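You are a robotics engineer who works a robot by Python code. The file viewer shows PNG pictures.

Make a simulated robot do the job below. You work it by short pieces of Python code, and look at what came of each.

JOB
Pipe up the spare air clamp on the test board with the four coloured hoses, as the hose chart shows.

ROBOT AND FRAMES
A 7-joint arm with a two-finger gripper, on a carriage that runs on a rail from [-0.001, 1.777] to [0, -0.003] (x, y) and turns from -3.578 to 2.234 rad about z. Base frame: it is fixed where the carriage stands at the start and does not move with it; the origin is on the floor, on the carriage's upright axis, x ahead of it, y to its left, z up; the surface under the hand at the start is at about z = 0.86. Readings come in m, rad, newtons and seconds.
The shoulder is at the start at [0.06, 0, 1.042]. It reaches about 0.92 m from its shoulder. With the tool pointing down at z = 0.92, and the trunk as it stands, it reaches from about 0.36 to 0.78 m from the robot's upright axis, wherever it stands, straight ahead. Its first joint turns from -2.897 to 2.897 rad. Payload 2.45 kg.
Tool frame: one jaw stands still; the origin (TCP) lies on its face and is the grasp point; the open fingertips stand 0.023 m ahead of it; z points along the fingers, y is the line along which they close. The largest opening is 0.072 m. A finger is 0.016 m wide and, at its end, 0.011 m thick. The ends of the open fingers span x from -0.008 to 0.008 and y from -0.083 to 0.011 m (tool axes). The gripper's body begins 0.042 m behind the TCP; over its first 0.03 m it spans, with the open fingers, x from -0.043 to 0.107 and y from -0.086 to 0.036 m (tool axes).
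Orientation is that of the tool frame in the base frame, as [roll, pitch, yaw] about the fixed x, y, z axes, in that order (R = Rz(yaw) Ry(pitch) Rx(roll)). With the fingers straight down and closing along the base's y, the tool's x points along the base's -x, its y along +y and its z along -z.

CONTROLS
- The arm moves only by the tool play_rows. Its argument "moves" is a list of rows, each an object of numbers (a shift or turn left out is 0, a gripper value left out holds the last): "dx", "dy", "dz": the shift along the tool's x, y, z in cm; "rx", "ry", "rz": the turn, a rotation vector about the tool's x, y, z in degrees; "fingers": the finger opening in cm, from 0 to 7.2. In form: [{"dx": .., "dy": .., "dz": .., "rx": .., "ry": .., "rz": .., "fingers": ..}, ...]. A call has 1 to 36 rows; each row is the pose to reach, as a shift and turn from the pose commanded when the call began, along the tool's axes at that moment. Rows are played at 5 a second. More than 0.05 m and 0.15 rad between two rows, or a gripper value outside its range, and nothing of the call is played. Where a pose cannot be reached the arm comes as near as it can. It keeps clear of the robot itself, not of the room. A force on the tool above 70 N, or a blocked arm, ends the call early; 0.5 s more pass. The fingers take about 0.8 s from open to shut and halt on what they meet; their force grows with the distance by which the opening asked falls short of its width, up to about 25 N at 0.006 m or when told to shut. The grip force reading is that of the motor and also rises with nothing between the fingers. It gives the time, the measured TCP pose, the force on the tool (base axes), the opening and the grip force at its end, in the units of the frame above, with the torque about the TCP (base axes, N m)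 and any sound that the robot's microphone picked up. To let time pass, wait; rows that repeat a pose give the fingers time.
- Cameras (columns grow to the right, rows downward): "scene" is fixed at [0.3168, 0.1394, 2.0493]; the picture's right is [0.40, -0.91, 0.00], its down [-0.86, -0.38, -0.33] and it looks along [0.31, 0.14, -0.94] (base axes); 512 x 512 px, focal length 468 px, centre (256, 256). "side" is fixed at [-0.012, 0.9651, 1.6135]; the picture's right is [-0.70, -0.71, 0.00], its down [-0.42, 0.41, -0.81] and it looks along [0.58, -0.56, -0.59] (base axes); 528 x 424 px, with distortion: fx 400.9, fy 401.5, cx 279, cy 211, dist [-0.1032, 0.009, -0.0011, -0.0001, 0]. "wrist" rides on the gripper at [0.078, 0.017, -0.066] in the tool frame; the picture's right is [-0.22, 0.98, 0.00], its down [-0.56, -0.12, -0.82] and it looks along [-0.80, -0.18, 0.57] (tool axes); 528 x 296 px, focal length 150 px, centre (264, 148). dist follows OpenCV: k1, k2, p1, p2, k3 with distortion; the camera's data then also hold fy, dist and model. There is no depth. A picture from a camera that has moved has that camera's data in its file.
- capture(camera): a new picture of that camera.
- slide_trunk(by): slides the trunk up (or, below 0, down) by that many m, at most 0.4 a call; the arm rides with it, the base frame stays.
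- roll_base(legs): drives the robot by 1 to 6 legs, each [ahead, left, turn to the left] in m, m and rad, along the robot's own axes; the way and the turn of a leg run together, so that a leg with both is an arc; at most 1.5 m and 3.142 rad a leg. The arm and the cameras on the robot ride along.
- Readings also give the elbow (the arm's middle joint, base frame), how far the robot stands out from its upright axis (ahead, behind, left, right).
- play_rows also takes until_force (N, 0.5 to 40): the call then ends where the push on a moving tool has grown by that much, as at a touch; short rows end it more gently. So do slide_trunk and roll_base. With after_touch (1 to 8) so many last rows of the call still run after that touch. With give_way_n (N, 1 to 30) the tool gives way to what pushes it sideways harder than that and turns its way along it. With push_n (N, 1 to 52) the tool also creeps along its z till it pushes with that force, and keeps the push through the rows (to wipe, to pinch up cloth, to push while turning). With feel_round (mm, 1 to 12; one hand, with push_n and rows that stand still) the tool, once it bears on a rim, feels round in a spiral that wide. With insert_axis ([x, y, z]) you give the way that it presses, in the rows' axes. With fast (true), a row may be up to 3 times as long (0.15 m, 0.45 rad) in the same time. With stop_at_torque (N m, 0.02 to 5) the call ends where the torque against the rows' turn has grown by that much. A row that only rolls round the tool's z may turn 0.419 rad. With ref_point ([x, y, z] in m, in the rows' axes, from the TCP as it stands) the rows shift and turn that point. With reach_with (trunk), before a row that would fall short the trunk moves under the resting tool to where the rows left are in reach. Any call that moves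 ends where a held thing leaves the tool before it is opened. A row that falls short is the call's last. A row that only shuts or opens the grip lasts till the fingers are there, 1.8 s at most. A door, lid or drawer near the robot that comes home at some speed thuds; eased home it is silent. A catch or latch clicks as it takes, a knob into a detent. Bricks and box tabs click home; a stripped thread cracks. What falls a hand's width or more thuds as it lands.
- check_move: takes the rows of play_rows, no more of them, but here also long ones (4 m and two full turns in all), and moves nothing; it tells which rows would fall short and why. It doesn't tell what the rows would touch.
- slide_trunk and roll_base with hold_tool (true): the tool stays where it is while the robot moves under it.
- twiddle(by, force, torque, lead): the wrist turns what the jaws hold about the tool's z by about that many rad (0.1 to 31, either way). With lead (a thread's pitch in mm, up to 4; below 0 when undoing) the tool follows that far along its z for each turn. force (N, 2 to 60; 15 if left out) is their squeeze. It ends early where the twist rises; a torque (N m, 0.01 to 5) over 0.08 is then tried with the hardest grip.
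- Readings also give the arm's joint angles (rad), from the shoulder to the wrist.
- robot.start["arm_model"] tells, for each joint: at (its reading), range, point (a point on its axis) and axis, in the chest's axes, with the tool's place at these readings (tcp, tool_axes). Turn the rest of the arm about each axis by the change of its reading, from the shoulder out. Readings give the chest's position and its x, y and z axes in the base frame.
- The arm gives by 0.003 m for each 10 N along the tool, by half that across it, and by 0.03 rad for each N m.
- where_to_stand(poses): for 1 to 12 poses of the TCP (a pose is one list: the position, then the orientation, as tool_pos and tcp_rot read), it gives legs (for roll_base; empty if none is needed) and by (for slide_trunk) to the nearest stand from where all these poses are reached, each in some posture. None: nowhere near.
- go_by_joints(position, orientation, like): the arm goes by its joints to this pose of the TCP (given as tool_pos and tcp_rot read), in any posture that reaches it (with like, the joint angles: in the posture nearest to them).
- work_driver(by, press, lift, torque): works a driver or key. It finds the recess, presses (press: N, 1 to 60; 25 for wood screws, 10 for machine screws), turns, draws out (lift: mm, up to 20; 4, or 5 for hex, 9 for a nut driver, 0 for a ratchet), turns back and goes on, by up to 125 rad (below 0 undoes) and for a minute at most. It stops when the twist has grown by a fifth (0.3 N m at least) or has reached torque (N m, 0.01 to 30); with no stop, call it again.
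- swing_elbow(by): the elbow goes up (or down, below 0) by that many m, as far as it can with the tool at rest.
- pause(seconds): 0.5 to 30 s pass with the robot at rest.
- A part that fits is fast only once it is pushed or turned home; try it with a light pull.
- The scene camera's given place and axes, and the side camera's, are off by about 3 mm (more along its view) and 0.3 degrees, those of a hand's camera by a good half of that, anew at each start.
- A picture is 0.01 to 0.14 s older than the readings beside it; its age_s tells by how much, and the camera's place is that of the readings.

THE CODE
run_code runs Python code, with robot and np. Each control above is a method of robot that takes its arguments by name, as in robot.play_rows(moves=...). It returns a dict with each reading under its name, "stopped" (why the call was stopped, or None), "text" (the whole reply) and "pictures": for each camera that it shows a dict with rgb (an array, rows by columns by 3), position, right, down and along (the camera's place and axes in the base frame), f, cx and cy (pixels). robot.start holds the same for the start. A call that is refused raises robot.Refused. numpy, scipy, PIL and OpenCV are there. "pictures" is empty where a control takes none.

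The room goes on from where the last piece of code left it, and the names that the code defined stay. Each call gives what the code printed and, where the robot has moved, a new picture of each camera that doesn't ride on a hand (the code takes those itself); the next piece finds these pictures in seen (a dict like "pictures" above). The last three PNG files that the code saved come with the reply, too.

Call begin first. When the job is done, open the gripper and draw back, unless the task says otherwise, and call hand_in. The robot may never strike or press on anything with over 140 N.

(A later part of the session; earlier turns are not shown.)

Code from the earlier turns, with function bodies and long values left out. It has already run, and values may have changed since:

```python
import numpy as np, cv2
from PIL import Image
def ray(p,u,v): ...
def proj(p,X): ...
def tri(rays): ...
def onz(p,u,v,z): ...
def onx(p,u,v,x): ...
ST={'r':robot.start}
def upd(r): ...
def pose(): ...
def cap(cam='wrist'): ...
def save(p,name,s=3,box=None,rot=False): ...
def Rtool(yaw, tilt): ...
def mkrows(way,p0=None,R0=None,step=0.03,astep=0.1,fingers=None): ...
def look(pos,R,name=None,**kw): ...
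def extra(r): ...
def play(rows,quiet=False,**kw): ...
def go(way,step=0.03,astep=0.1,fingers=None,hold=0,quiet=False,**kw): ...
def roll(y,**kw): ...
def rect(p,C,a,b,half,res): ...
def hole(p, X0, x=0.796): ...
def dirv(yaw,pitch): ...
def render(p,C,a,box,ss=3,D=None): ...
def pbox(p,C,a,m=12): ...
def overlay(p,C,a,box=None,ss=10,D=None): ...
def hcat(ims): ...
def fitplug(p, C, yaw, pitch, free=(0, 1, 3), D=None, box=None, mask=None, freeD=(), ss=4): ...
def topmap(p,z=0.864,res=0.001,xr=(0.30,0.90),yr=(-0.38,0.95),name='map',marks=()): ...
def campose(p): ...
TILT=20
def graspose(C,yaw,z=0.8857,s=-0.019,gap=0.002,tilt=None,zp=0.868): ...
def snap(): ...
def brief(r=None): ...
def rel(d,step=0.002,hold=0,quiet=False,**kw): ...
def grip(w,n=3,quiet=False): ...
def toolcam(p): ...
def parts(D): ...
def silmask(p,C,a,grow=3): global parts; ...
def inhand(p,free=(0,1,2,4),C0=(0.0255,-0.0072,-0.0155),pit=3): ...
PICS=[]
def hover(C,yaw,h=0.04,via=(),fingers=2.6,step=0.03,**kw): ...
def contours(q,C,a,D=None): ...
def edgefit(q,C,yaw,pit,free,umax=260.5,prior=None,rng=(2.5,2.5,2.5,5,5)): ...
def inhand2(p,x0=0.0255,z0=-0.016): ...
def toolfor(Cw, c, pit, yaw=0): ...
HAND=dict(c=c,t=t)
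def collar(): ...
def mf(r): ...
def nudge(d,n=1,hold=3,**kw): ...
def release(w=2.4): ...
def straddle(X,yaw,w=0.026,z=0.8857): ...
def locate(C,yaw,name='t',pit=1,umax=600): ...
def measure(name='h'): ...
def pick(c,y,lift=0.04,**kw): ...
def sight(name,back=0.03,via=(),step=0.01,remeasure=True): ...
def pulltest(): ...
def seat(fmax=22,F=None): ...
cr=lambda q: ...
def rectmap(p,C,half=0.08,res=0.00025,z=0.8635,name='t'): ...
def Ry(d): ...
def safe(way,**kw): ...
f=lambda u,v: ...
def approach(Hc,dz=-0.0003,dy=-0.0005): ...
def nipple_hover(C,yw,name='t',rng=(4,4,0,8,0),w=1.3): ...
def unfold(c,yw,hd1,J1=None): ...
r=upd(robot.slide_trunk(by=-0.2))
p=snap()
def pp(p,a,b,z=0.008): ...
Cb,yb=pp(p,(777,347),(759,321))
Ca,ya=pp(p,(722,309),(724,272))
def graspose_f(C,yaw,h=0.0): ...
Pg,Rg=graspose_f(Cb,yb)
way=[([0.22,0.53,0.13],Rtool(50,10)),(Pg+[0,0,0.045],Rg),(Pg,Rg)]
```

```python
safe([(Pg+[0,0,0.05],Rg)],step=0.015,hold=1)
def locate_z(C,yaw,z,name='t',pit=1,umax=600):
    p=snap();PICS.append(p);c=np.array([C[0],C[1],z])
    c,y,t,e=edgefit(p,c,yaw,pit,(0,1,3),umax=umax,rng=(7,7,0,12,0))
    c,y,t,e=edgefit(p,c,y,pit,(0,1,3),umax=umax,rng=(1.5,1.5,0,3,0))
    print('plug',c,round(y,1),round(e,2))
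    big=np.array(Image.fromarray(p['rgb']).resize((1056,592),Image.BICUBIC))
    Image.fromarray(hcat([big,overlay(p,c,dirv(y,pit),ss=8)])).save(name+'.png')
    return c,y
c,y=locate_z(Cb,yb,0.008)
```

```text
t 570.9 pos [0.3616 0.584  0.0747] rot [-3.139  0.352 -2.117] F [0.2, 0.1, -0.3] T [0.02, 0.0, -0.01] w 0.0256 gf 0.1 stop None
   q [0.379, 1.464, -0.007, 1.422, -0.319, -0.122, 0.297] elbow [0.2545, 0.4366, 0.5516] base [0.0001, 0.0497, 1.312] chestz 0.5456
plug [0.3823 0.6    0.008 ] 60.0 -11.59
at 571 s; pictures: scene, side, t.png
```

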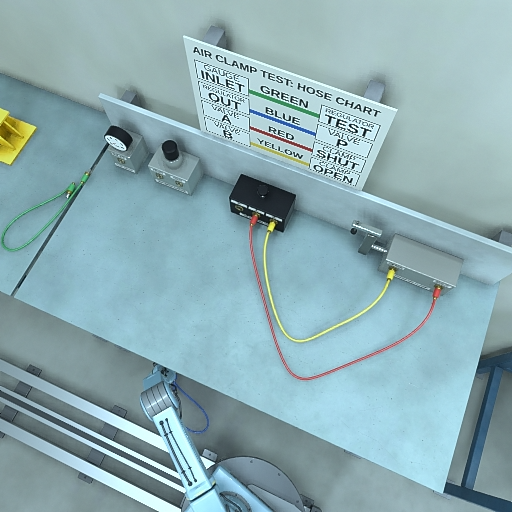

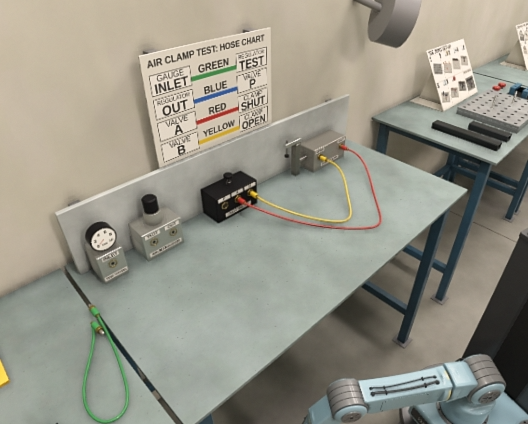

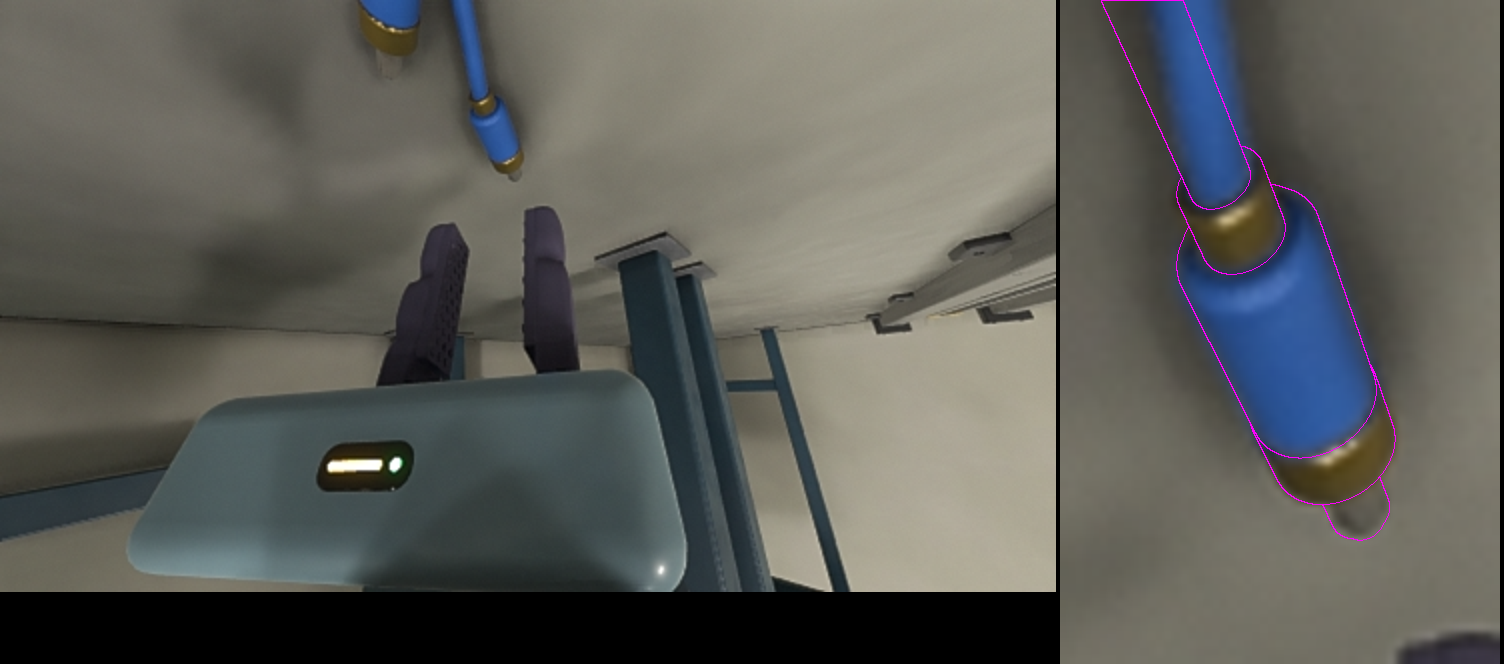

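```python
def pick_f(c,y,lift=0.04):
    P,R=graspose_f(c,y)
    go([(np.array([P[0],P[1],0.06]),R),(P+[0,0,0.007],R)],step=0.008,quiet=True)
    r=rel([0,0,-0.012],step=0.001,until_force=2.5,quiet=True)
    p=snap();PICS.append(p);print('down at',pose()[0])
    if pose()[0][2]>0.028: print('TOO HIGH');save(p,'h',3);return None
    grip(0,quiet=True);print('width',ST['r']['gripper_width'])
    if not 0.012<ST['r']['gripper_width']<0.0155: print('ODD WIDTH');save(snap(),'h',3);return None
    rel([0,0,lift],step=0.006,quiet=True)
    c,t,im=measure();HAND.update(c=c,t=t)
    Image.fromarray(hcat([np.array(Image.fromarray(PICS[-1]['rgb']).resize((1056,592),Image.BICUBIC)),im])).save('h.png')
    return True
pick_f(c,y)
```

```text
t 575.2 pos [0.3624 0.5827 0.0249] rot [ 3.14   0.351 -2.095] F [0.0, -0.4, 0.5] T [0.01, -0.04, 0.0] w 0.0256 gf 0.0 stop stopped in row 11: the force on the tool changed by as much as was asked; the commanded pose now lies on the row's line, as far along as the tool got
   q [0.393, 1.59, 0.007, 1.293, -0.339, -0.113, 0.272] elbow [0.2622, 0.4345, 0.4979] base [-0.0, 0.0497, 1.312] chestz 0.5456
   >> stopped in row 11: the force on the tool changed by as much as was asked; the commanded pose now lies on the row's line, as far along as the tool got
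down at [0.362  0.5828 0.0246]
   >> mean force: [0.29, -0.21, 0.34]
width 0.0135
inhand [ 0.0254 -0.0071 -0.0166] 1.0 -7.5 w 0.0135
at 578 s; pictures: scene, side, h.png
```

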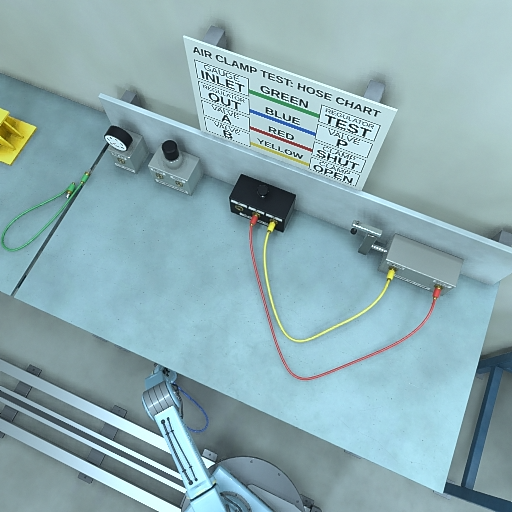

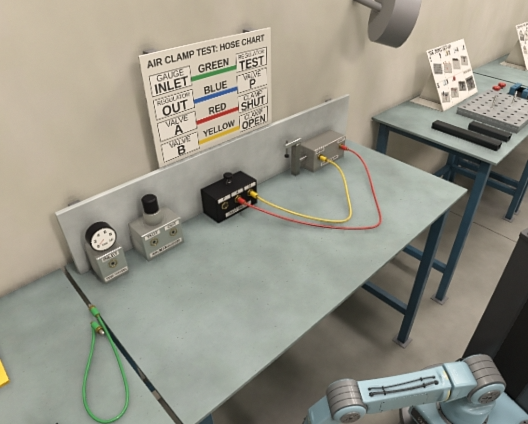

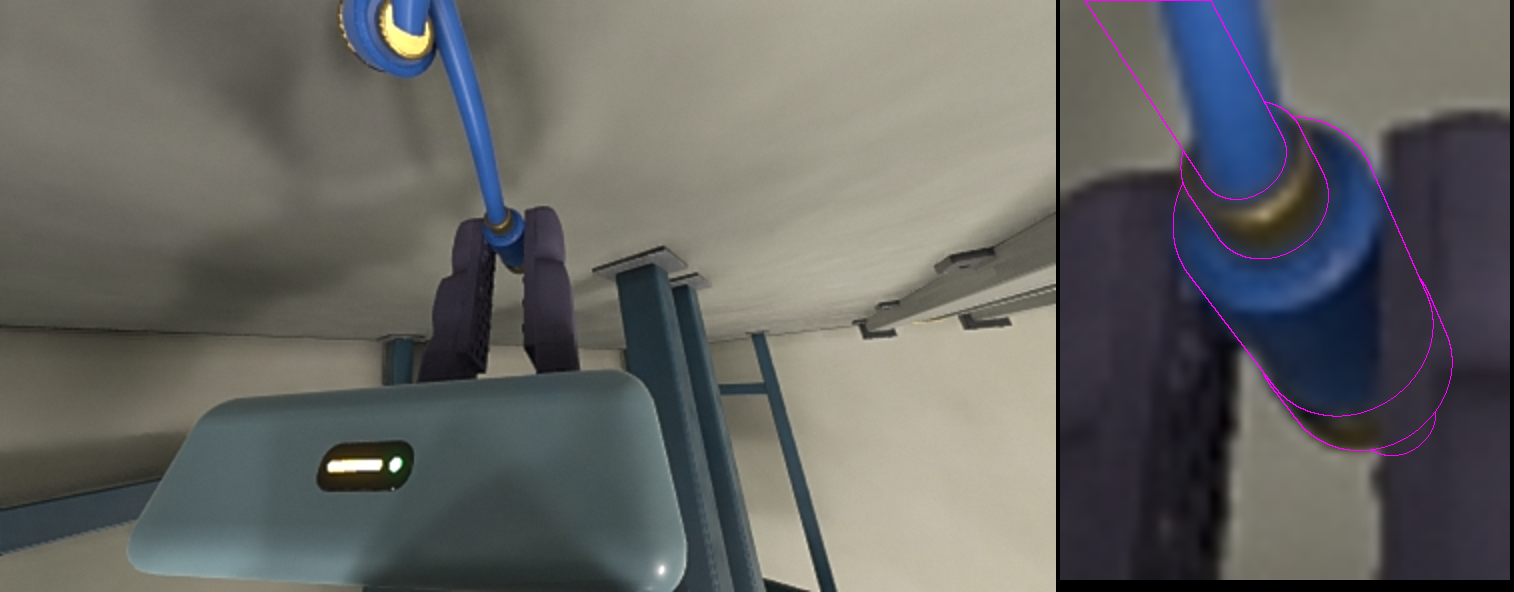

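```python
P,R=pose()
safe([(P+[0.035,-0.02,-0.01],Rtool(45,TILT)),(P+[0.07,-0.07,0.0],Rtool(35,TILT)),(P+[0.05,-0.085,0.05],Rtool(35,TILT))],step=0.006,astep=0.04,hold=2)
save(snap(),'a1',2);save(cap('scene'),'s',6,box=(120,340,260,470))
```

```text
t 584.8 pos [0.412  0.4978 0.1156] rot [ 3.137  0.348 -2.527] F [0.4, -0.3, -1.6] T [0.0, 0.01, 0.01] w 0.0135 gf 25.3 stop None
   q [0.438, 1.347, -0.112, 1.635, -0.089, -0.211, 0.452] elbow [0.276, 0.416, 0.5985] base [-0.0, 0.0497, 1.312] chestz 0.5456
   >> mean force: [0.21, -0.02, -0.51]
at 585 s; pictures: scene, side, a1.png, s.png
```

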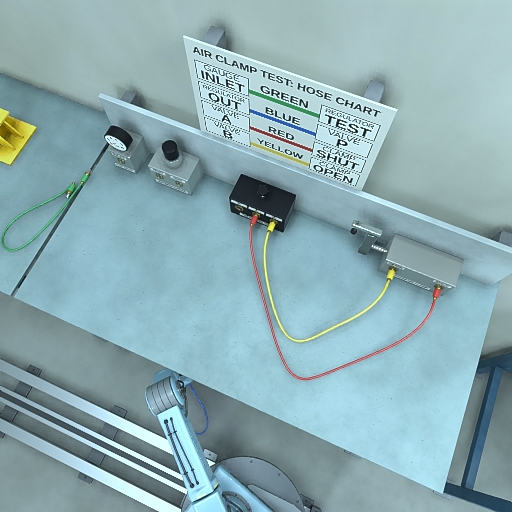

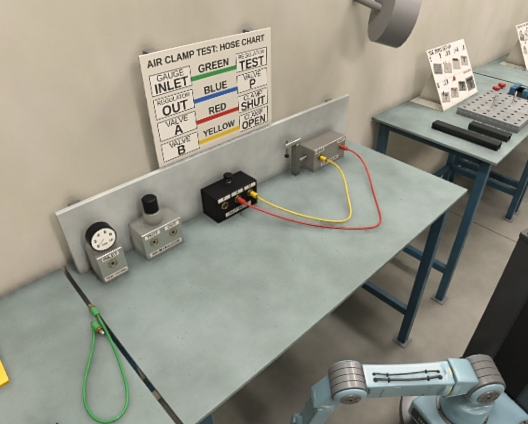

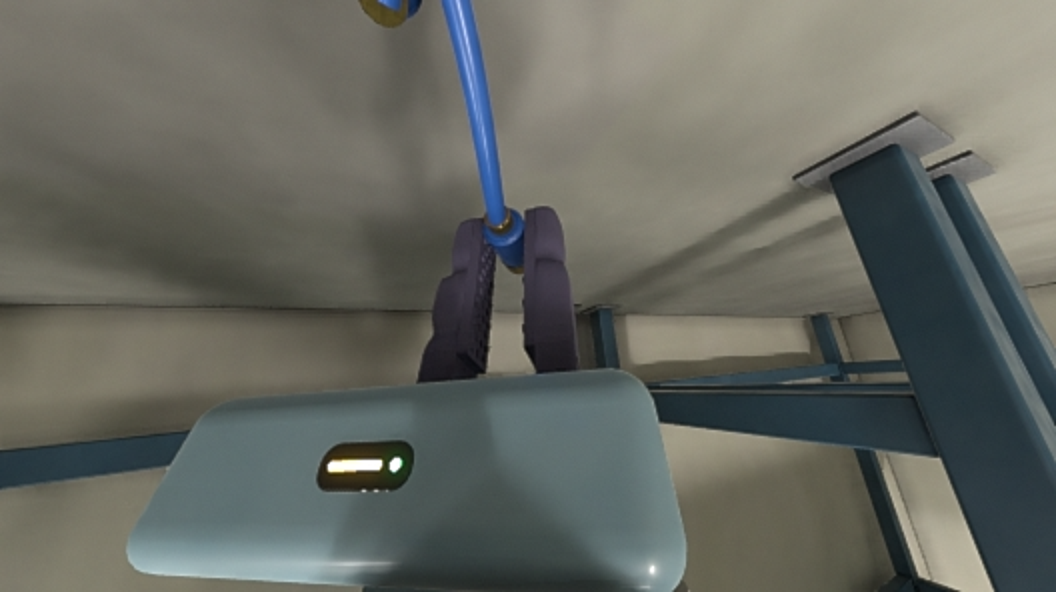

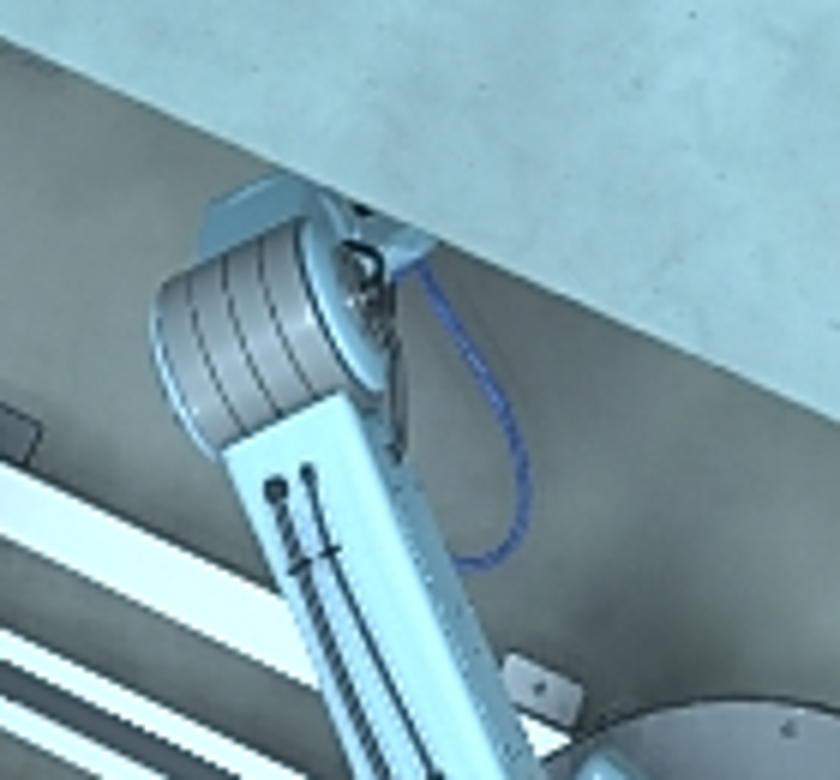

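```python
safe([([0.30,0.52,0.17],Rtool(50,TILT)),([0.22,0.55,0.26],Rtool(60,TILT))],step=0.01,astep=0.05)
safe([([0.18,0.56,0.45],Rtool(70,TILT)),([0.17,0.57,0.60],Rtool(75,30))],step=0.012,astep=0.05,hold=2)
save(snap(),'a1',2);save(cap('scene'),'s',5,box=(80,340,260,512))
```

```text
t 591.9 pos [0.2207 0.5514 0.2603] rot [-3.141  0.344 -2.093] F [0.0, -0.2, -0.8] T [0.04, -0.01, -0.02] w 0.0135 gf 24.3 stop None
   q [0.084, 0.956, -0.101, 2.077, -0.079, -0.269, 0.356] elbow [0.1358, 0.4385, 0.749] base [-0.0, 0.0497, 1.312] chestz 0.5456
t 598.3 pos [0.1694 0.5699 0.598 ] rot [-3.138  0.521 -1.834] F [0.6, 0.1, -0.6] T [0.0, 0.01, 0.0] w 0.0135 gf 24.8 stop None
   q [0.312, 0.22, 0.271, 2.051, -0.195, 0.417, -0.084] elbow [0.0717, 0.2195, 0.9326] base [-0.0, 0.0497, 1.312] chestz 0.5456
   >> mean force: [-0.16, 0.12, -0.33]
at 599 s; pictures: scene, side, a1.png, s.png
```

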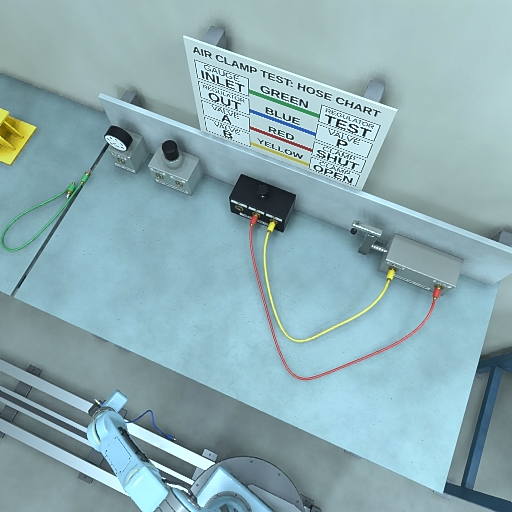

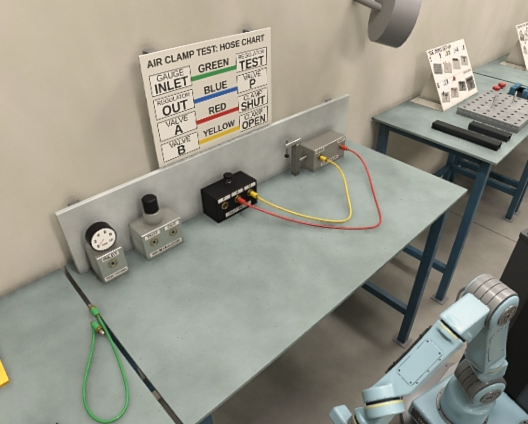

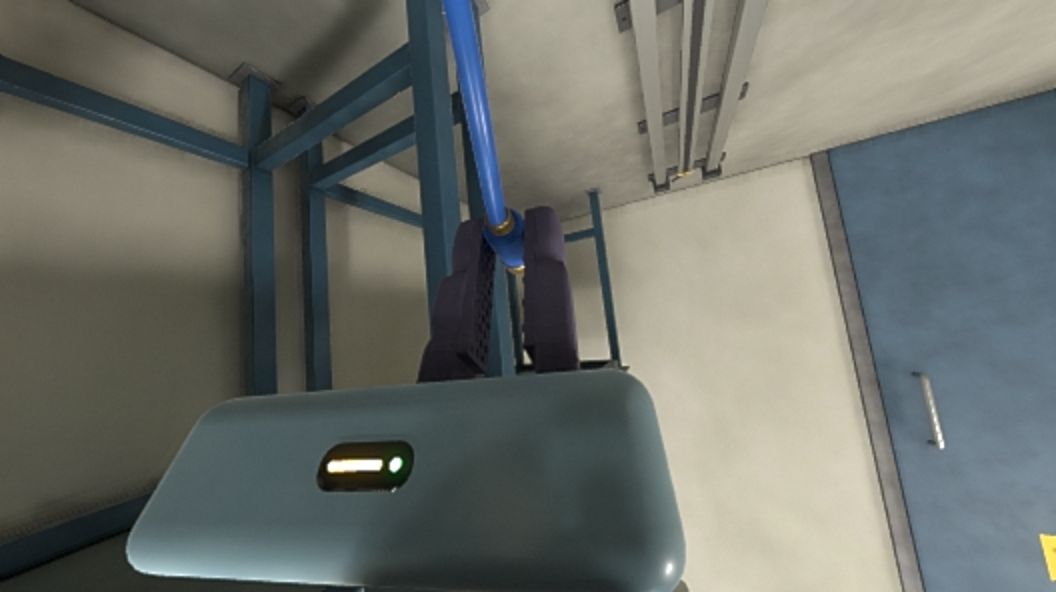

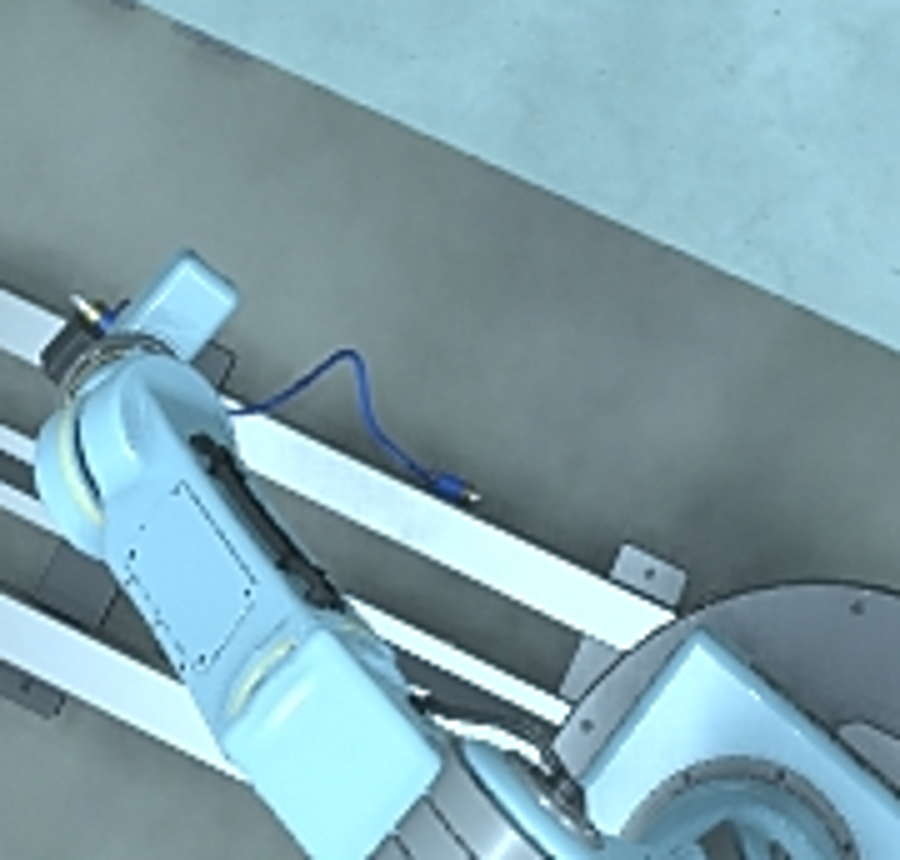

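```python
r=upd(robot.slide_trunk(by=0.15,until_force=5));brief();extra(r)
if not r['stopped']:
    r=upd(robot.slide_trunk(by=0.39));brief();extra(r)
save(cap('scene'),'s',5,box=(0,340,200,512));save(cap('side'),'s2',3,box=(250,150,528,424))
```

```text
t 610.7 pos [0.1699 0.5716 0.7487] rot [-3.138  0.521 -1.834] F [-0.4, -0.1, -0.7] T [0.01, 0.01, 0.02] w 0.0135 gf 24.5 stop None
   q [0.351, 0.22, 0.316, 2.046, -0.225, 0.428, -0.063] elbow [0.0759, 0.2195, 1.0817] base [-0.0, 0.0497, 1.312] chestz 0.6925
t 616.0 pos [0.1695 0.5715 1.1376] rot [-3.138  0.521 -1.834] F [0.4, 1.4, -1.0] T [0.07, 0.0, 0.01] w 0.0135 gf 25.0 stop None
   q [0.344, 0.223, 0.309, 2.051, -0.225, 0.417, -0.058] elbow [0.075, 0.2183, 1.4716] base [-0.0, 0.0497, 1.312] chestz 1.0854
at 616 s; pictures: scene, side, s.png, s2.png
```

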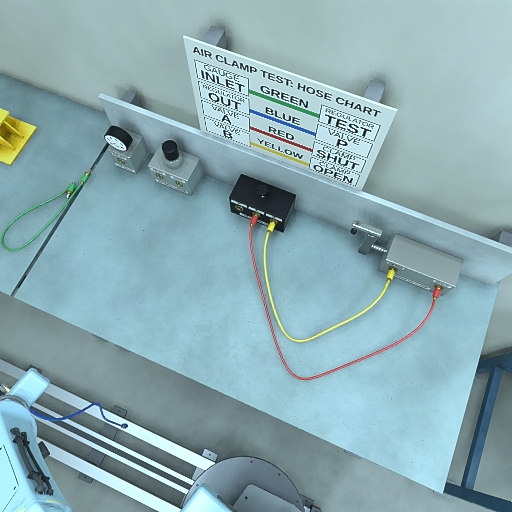

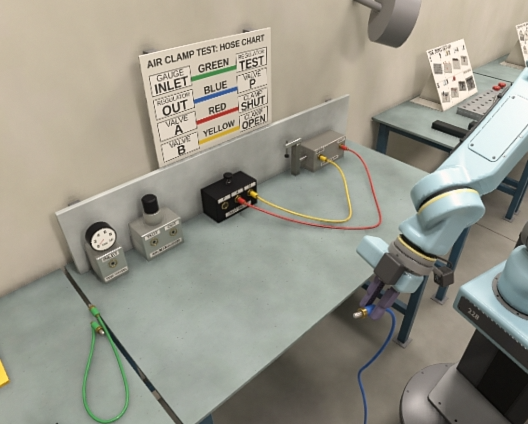

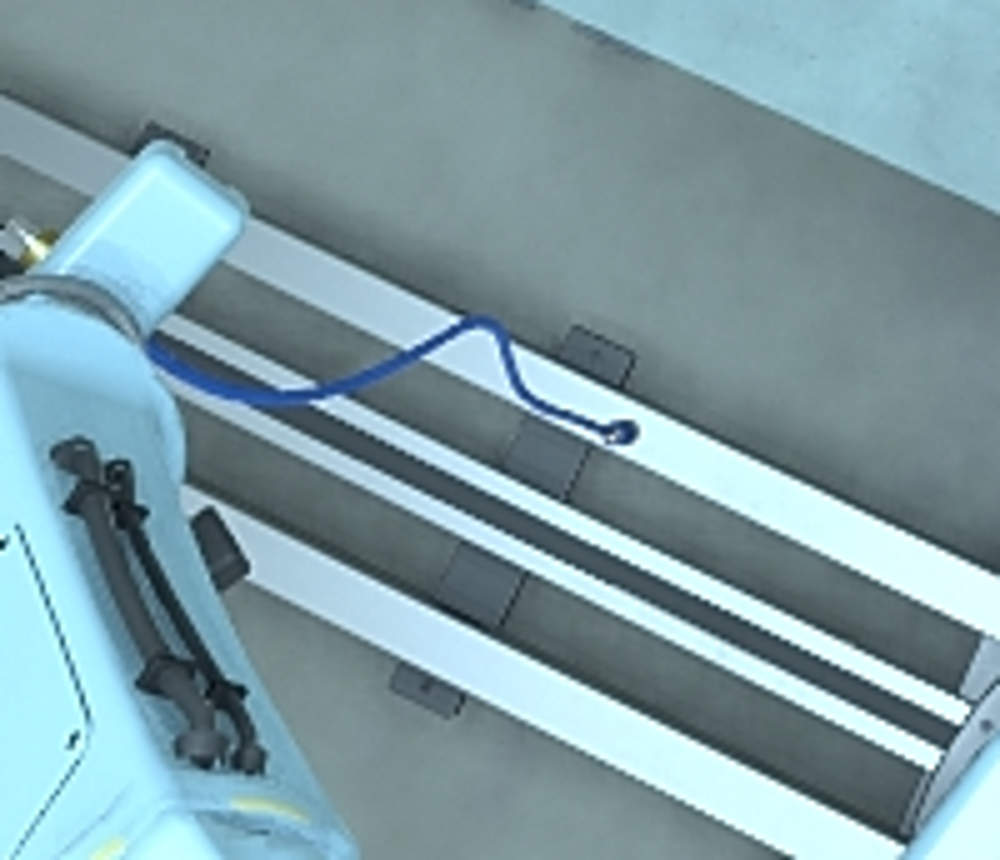

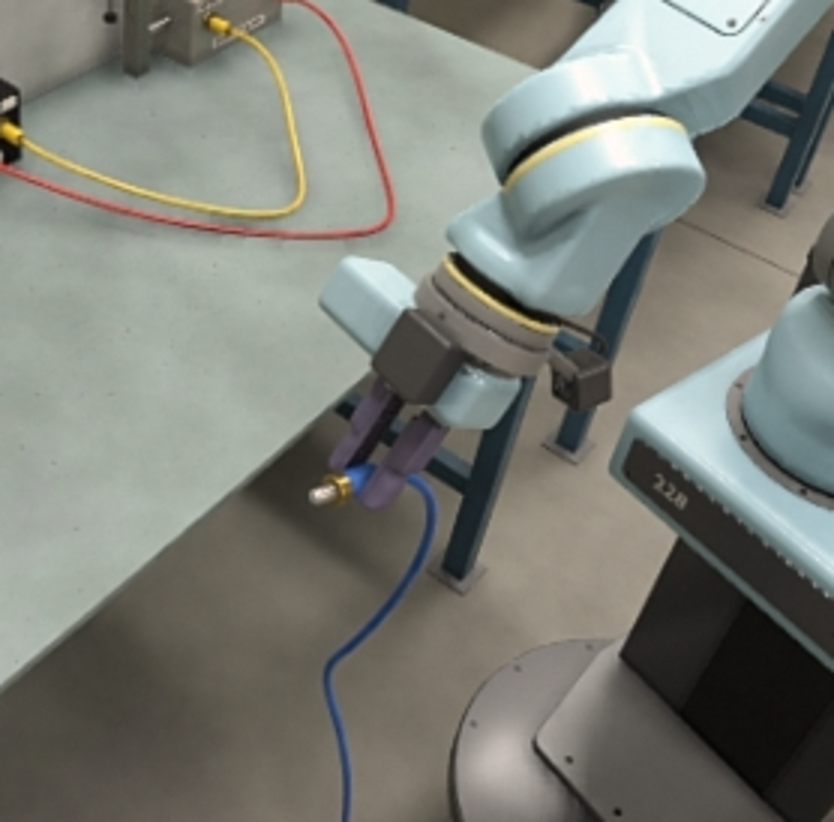

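```python
way=[([0.17,0.60,1.35],Rtool(75,55)),([0.17,0.62,1.59],Rtool(75,80))]
safe(way,step=0.015,astep=0.05,hold=2)
upd(robot.pause(seconds=3))
save(cap('scene'),'s',3,box=(0,260,260,512));save(cap('side'),'s2',2)
```

```text
t 623.4 pos [0.1724 0.619  1.59  ] rot [ 3.099  1.396 -1.876] F [-0.7, 0.7, -0.9] T [0.0, -0.02, 0.0] w 0.0135 gf 24.8 stop None
   q [0.379, 0.047, 0.342, 1.22, -0.08, 0.557, -0.209] elbow [0.0375, 0.1619, 1.4885] base [-0.0, 0.0497, 1.312] chestz 1.0853
   >> mean force: [0.29, 0.08, -0.67]
at 626 s; pictures: scene, side, s.png, s2.png
```

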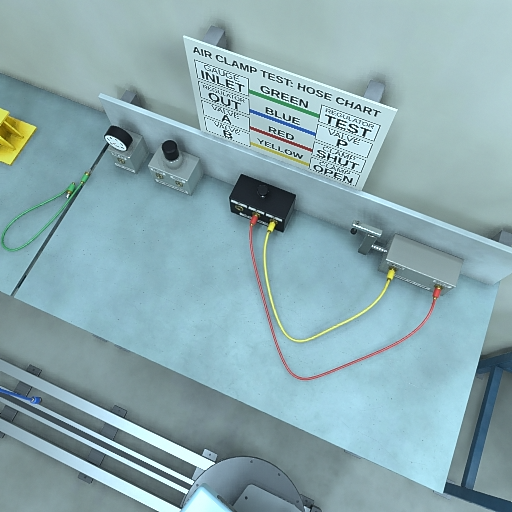

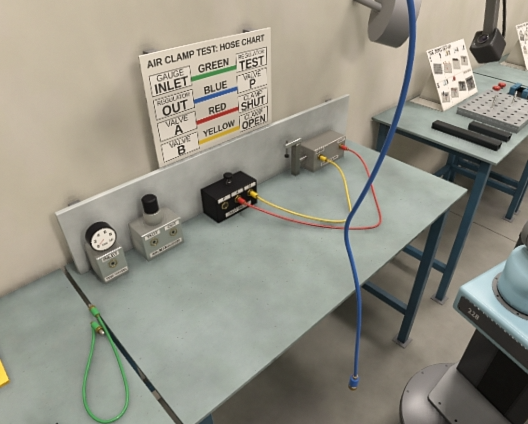

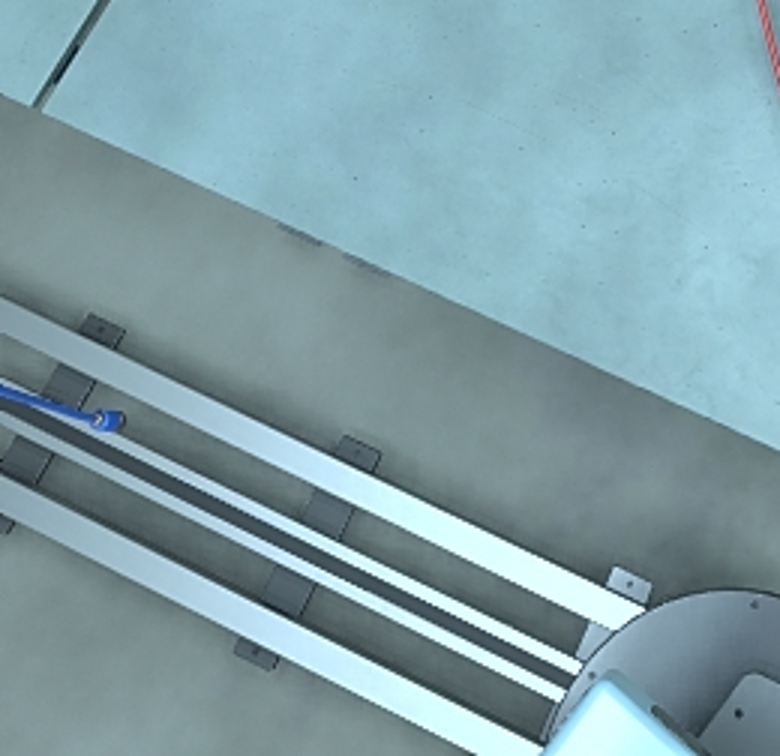

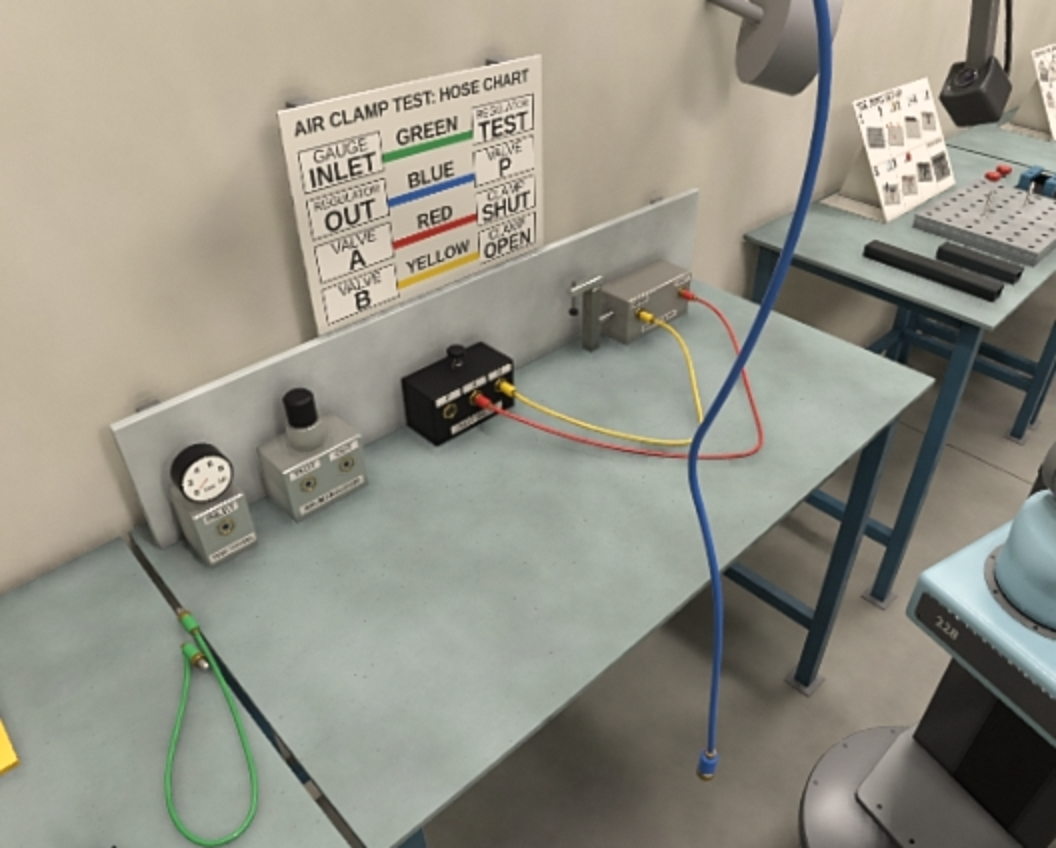

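```python
X,e=tri([ray(cap('scene'),38,400),ray(cap('side'),354,384)]);print(X,e)
if X[2]>0.925:
    r=upd(robot.roll_base(legs=[[0,0,-ST['r']['robot x, y, heading'][2]]]));brief();extra(r)
    roll(0.62)
    upd(robot.pause(seconds=4))
    save(cap('side'),'s2',2)
```

```text
[0.1645 0.6042 0.9565] [0.0017 0.0017]
t 629.9 pos [0.5928 0.0266 1.5927] rot [3.098 1.399 3.09 ] F [1.1, -0.3, -0.6] T [0.03, 0.01, 0.01] w 0.0135 gf 24.8 stop None
   q [0.379, 0.047, 0.342, 1.222, -0.08, 0.555, -0.209] elbow [0.1159, 0.0413, 1.4894] base [-0.0027, 0.0491, -0.002] chestz 1.0853
t 633.6 pos [0.5918 0.593  1.5916] rot [3.097 1.396 3.082] F [-1.3, 0.1, -0.9] T [0.01, 0.02, -0.01] w 0.0135 gf 24.8 stop None
   q [0.377, 0.047, 0.342, 1.222, -0.082, 0.555, -0.208] elbow [0.1168, 0.613, 1.4864] base [-0.0024, 0.6194, -0.012] chestz 1.0848
at 638 s; pictures: scene, side, s2.png
```

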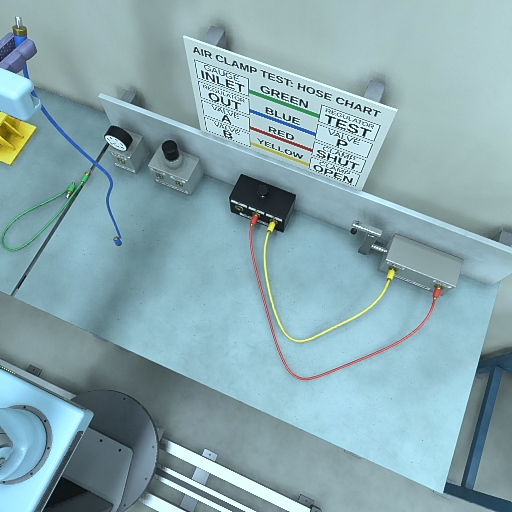

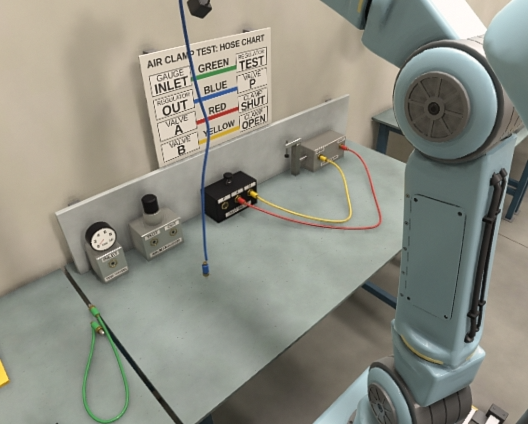

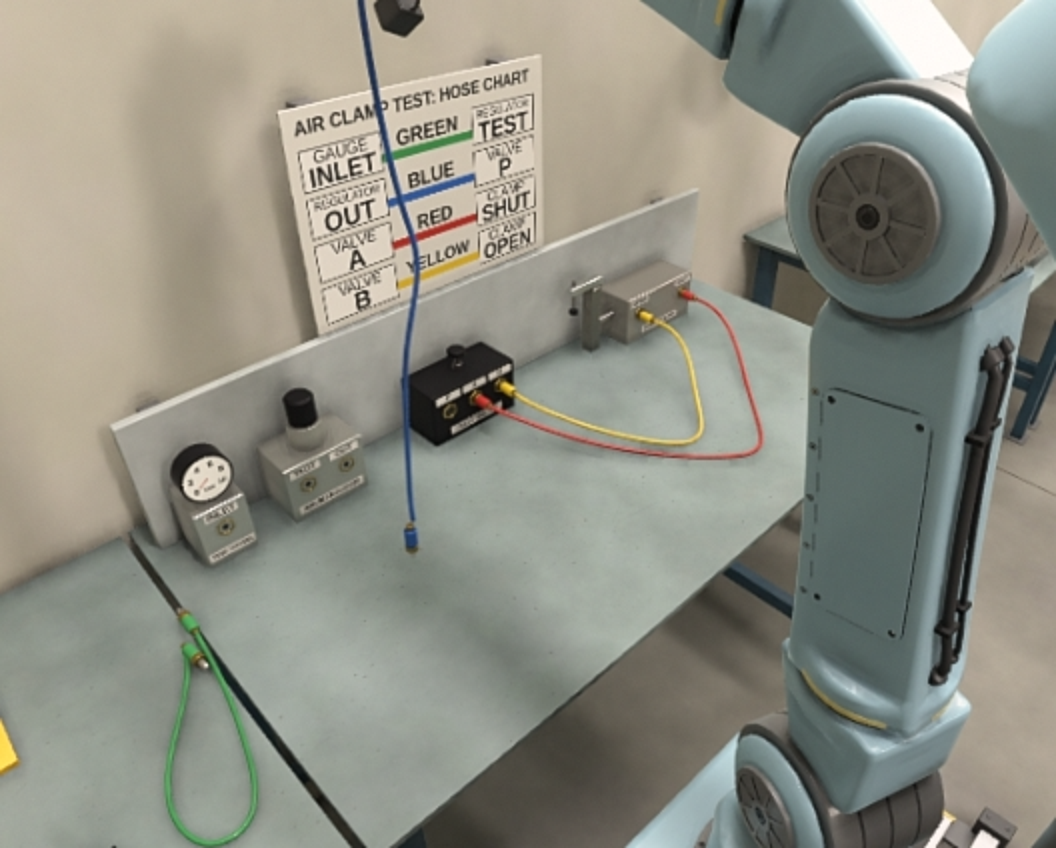

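```python
r=upd(robot.slide_trunk(by=-0.04));extra(r)
safe([([0.63,0.70,1.535],Rtool(0,75))],step=0.008,astep=0.04,hold=8,quiet=True)
safe([([0.61,0.64,1.46],Rtool(0,68)),([0.58,0.53,1.33],Rtool(0,52))],step=0.01,astep=0.04)
ims=[cap('side')['rgb']]
safe([([0.575,0.45,1.18],Rtool(0,35)),([0.64,0.425,1.05],Rtool(0,25))],step=0.01,astep=0.04)
ims.append(cap('side')['rgb'])
Image.fromarray(hcat(ims)).resize((1596,636)).save('s.png')
```

```text
>> mean force: [0.3, -0.12, -0.6]
t 653.0 pos [0.5793 0.5293 1.3306] rot [-3.136  0.914 -3.138] F [-0.7, 0.3, 0.8] T [-0.03, -0.02, 0.0] w 0.0135 gf 24.9 stop None
   q [0.449, 0.059, 0.237, 1.656, 0.152, 0.639, -0.586] elbow [0.1169, 0.6016, 1.4519] base [-0.0024, 0.6196, -0.012] chestz 1.0465
t 660.1 pos [0.6395 0.4255 1.0495] rot [3.141 0.437 3.137] F [0.0, 0.1, -0.3] T [0.02, -0.02, 0.02] w 0.0135 gf 25.0 stop None
   q [0.443, 0.572, 0.126, 1.6, -0.017, 0.658, -0.641] elbow [0.2862, 0.5152, 1.3656] base [-0.0024, 0.6196, -0.012] chestz 1.0446
at 660 s; pictures: scene, side, s.png
```

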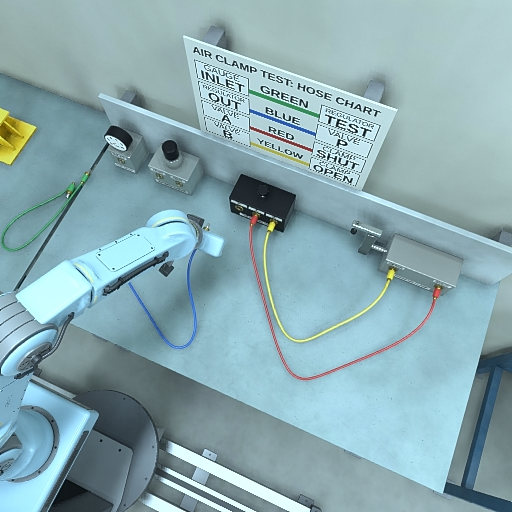

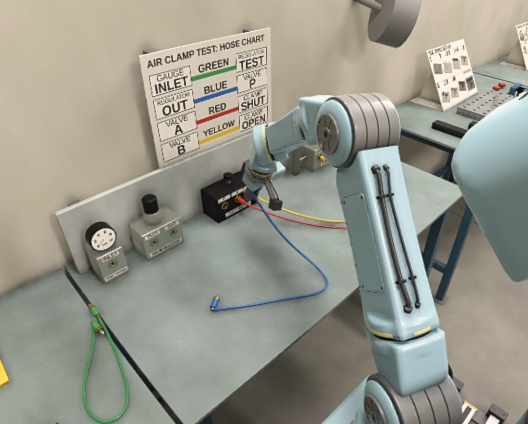

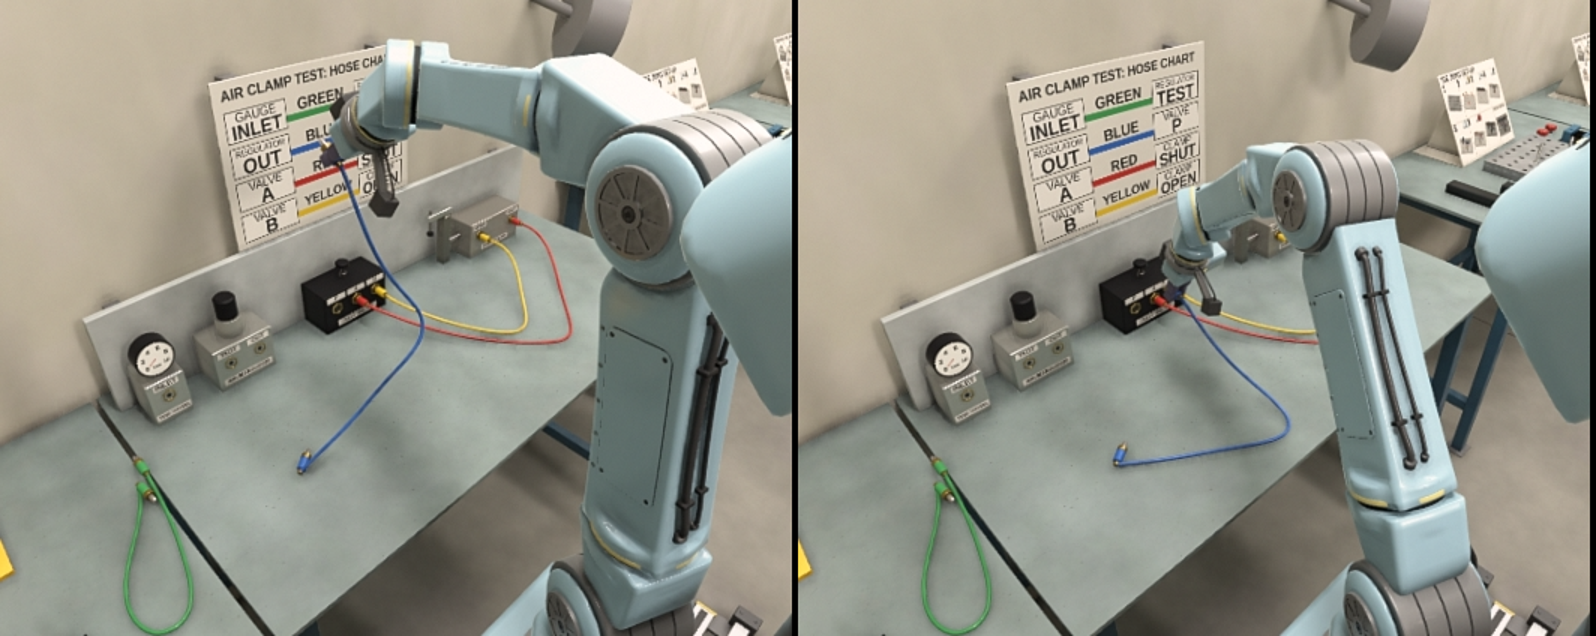

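```python
safe([([0.70,0.415,0.965],Rtool(0,TILT))],step=0.01,astep=0.04,quiet=True)
roll(0.45,hold_tool=True)
Hc=sight('P')
topmap(cap('scene'),yr=(-0.35,1.05))
```

```text
t 666.7 pos [0.6994 0.4136 0.9653] rot [3.141 0.342 3.139] F [-0.3, 0.8, -0.5] T [-0.02, 0.03, 0.01] w 0.0135 gf 25.1 stop None
   q [0.031, 0.756, -0.031, 1.51, -0.077, 0.623, -0.284] elbow [0.3664, 0.4368, 1.3136] base [-0.0, 0.4528, -0.008] chestz 1.0445
inhand [ 0.0255 -0.0072 -0.0157] 3.0 -7.4 w 0.0135
   >> mean force: [0.2, 0.21, -0.03]
port [0.796  0.3969 0.9155] 0.33 vs [0.796  0.3977 0.916 ]
at 669 s; pictures: scene, side, g.png, map.png
```

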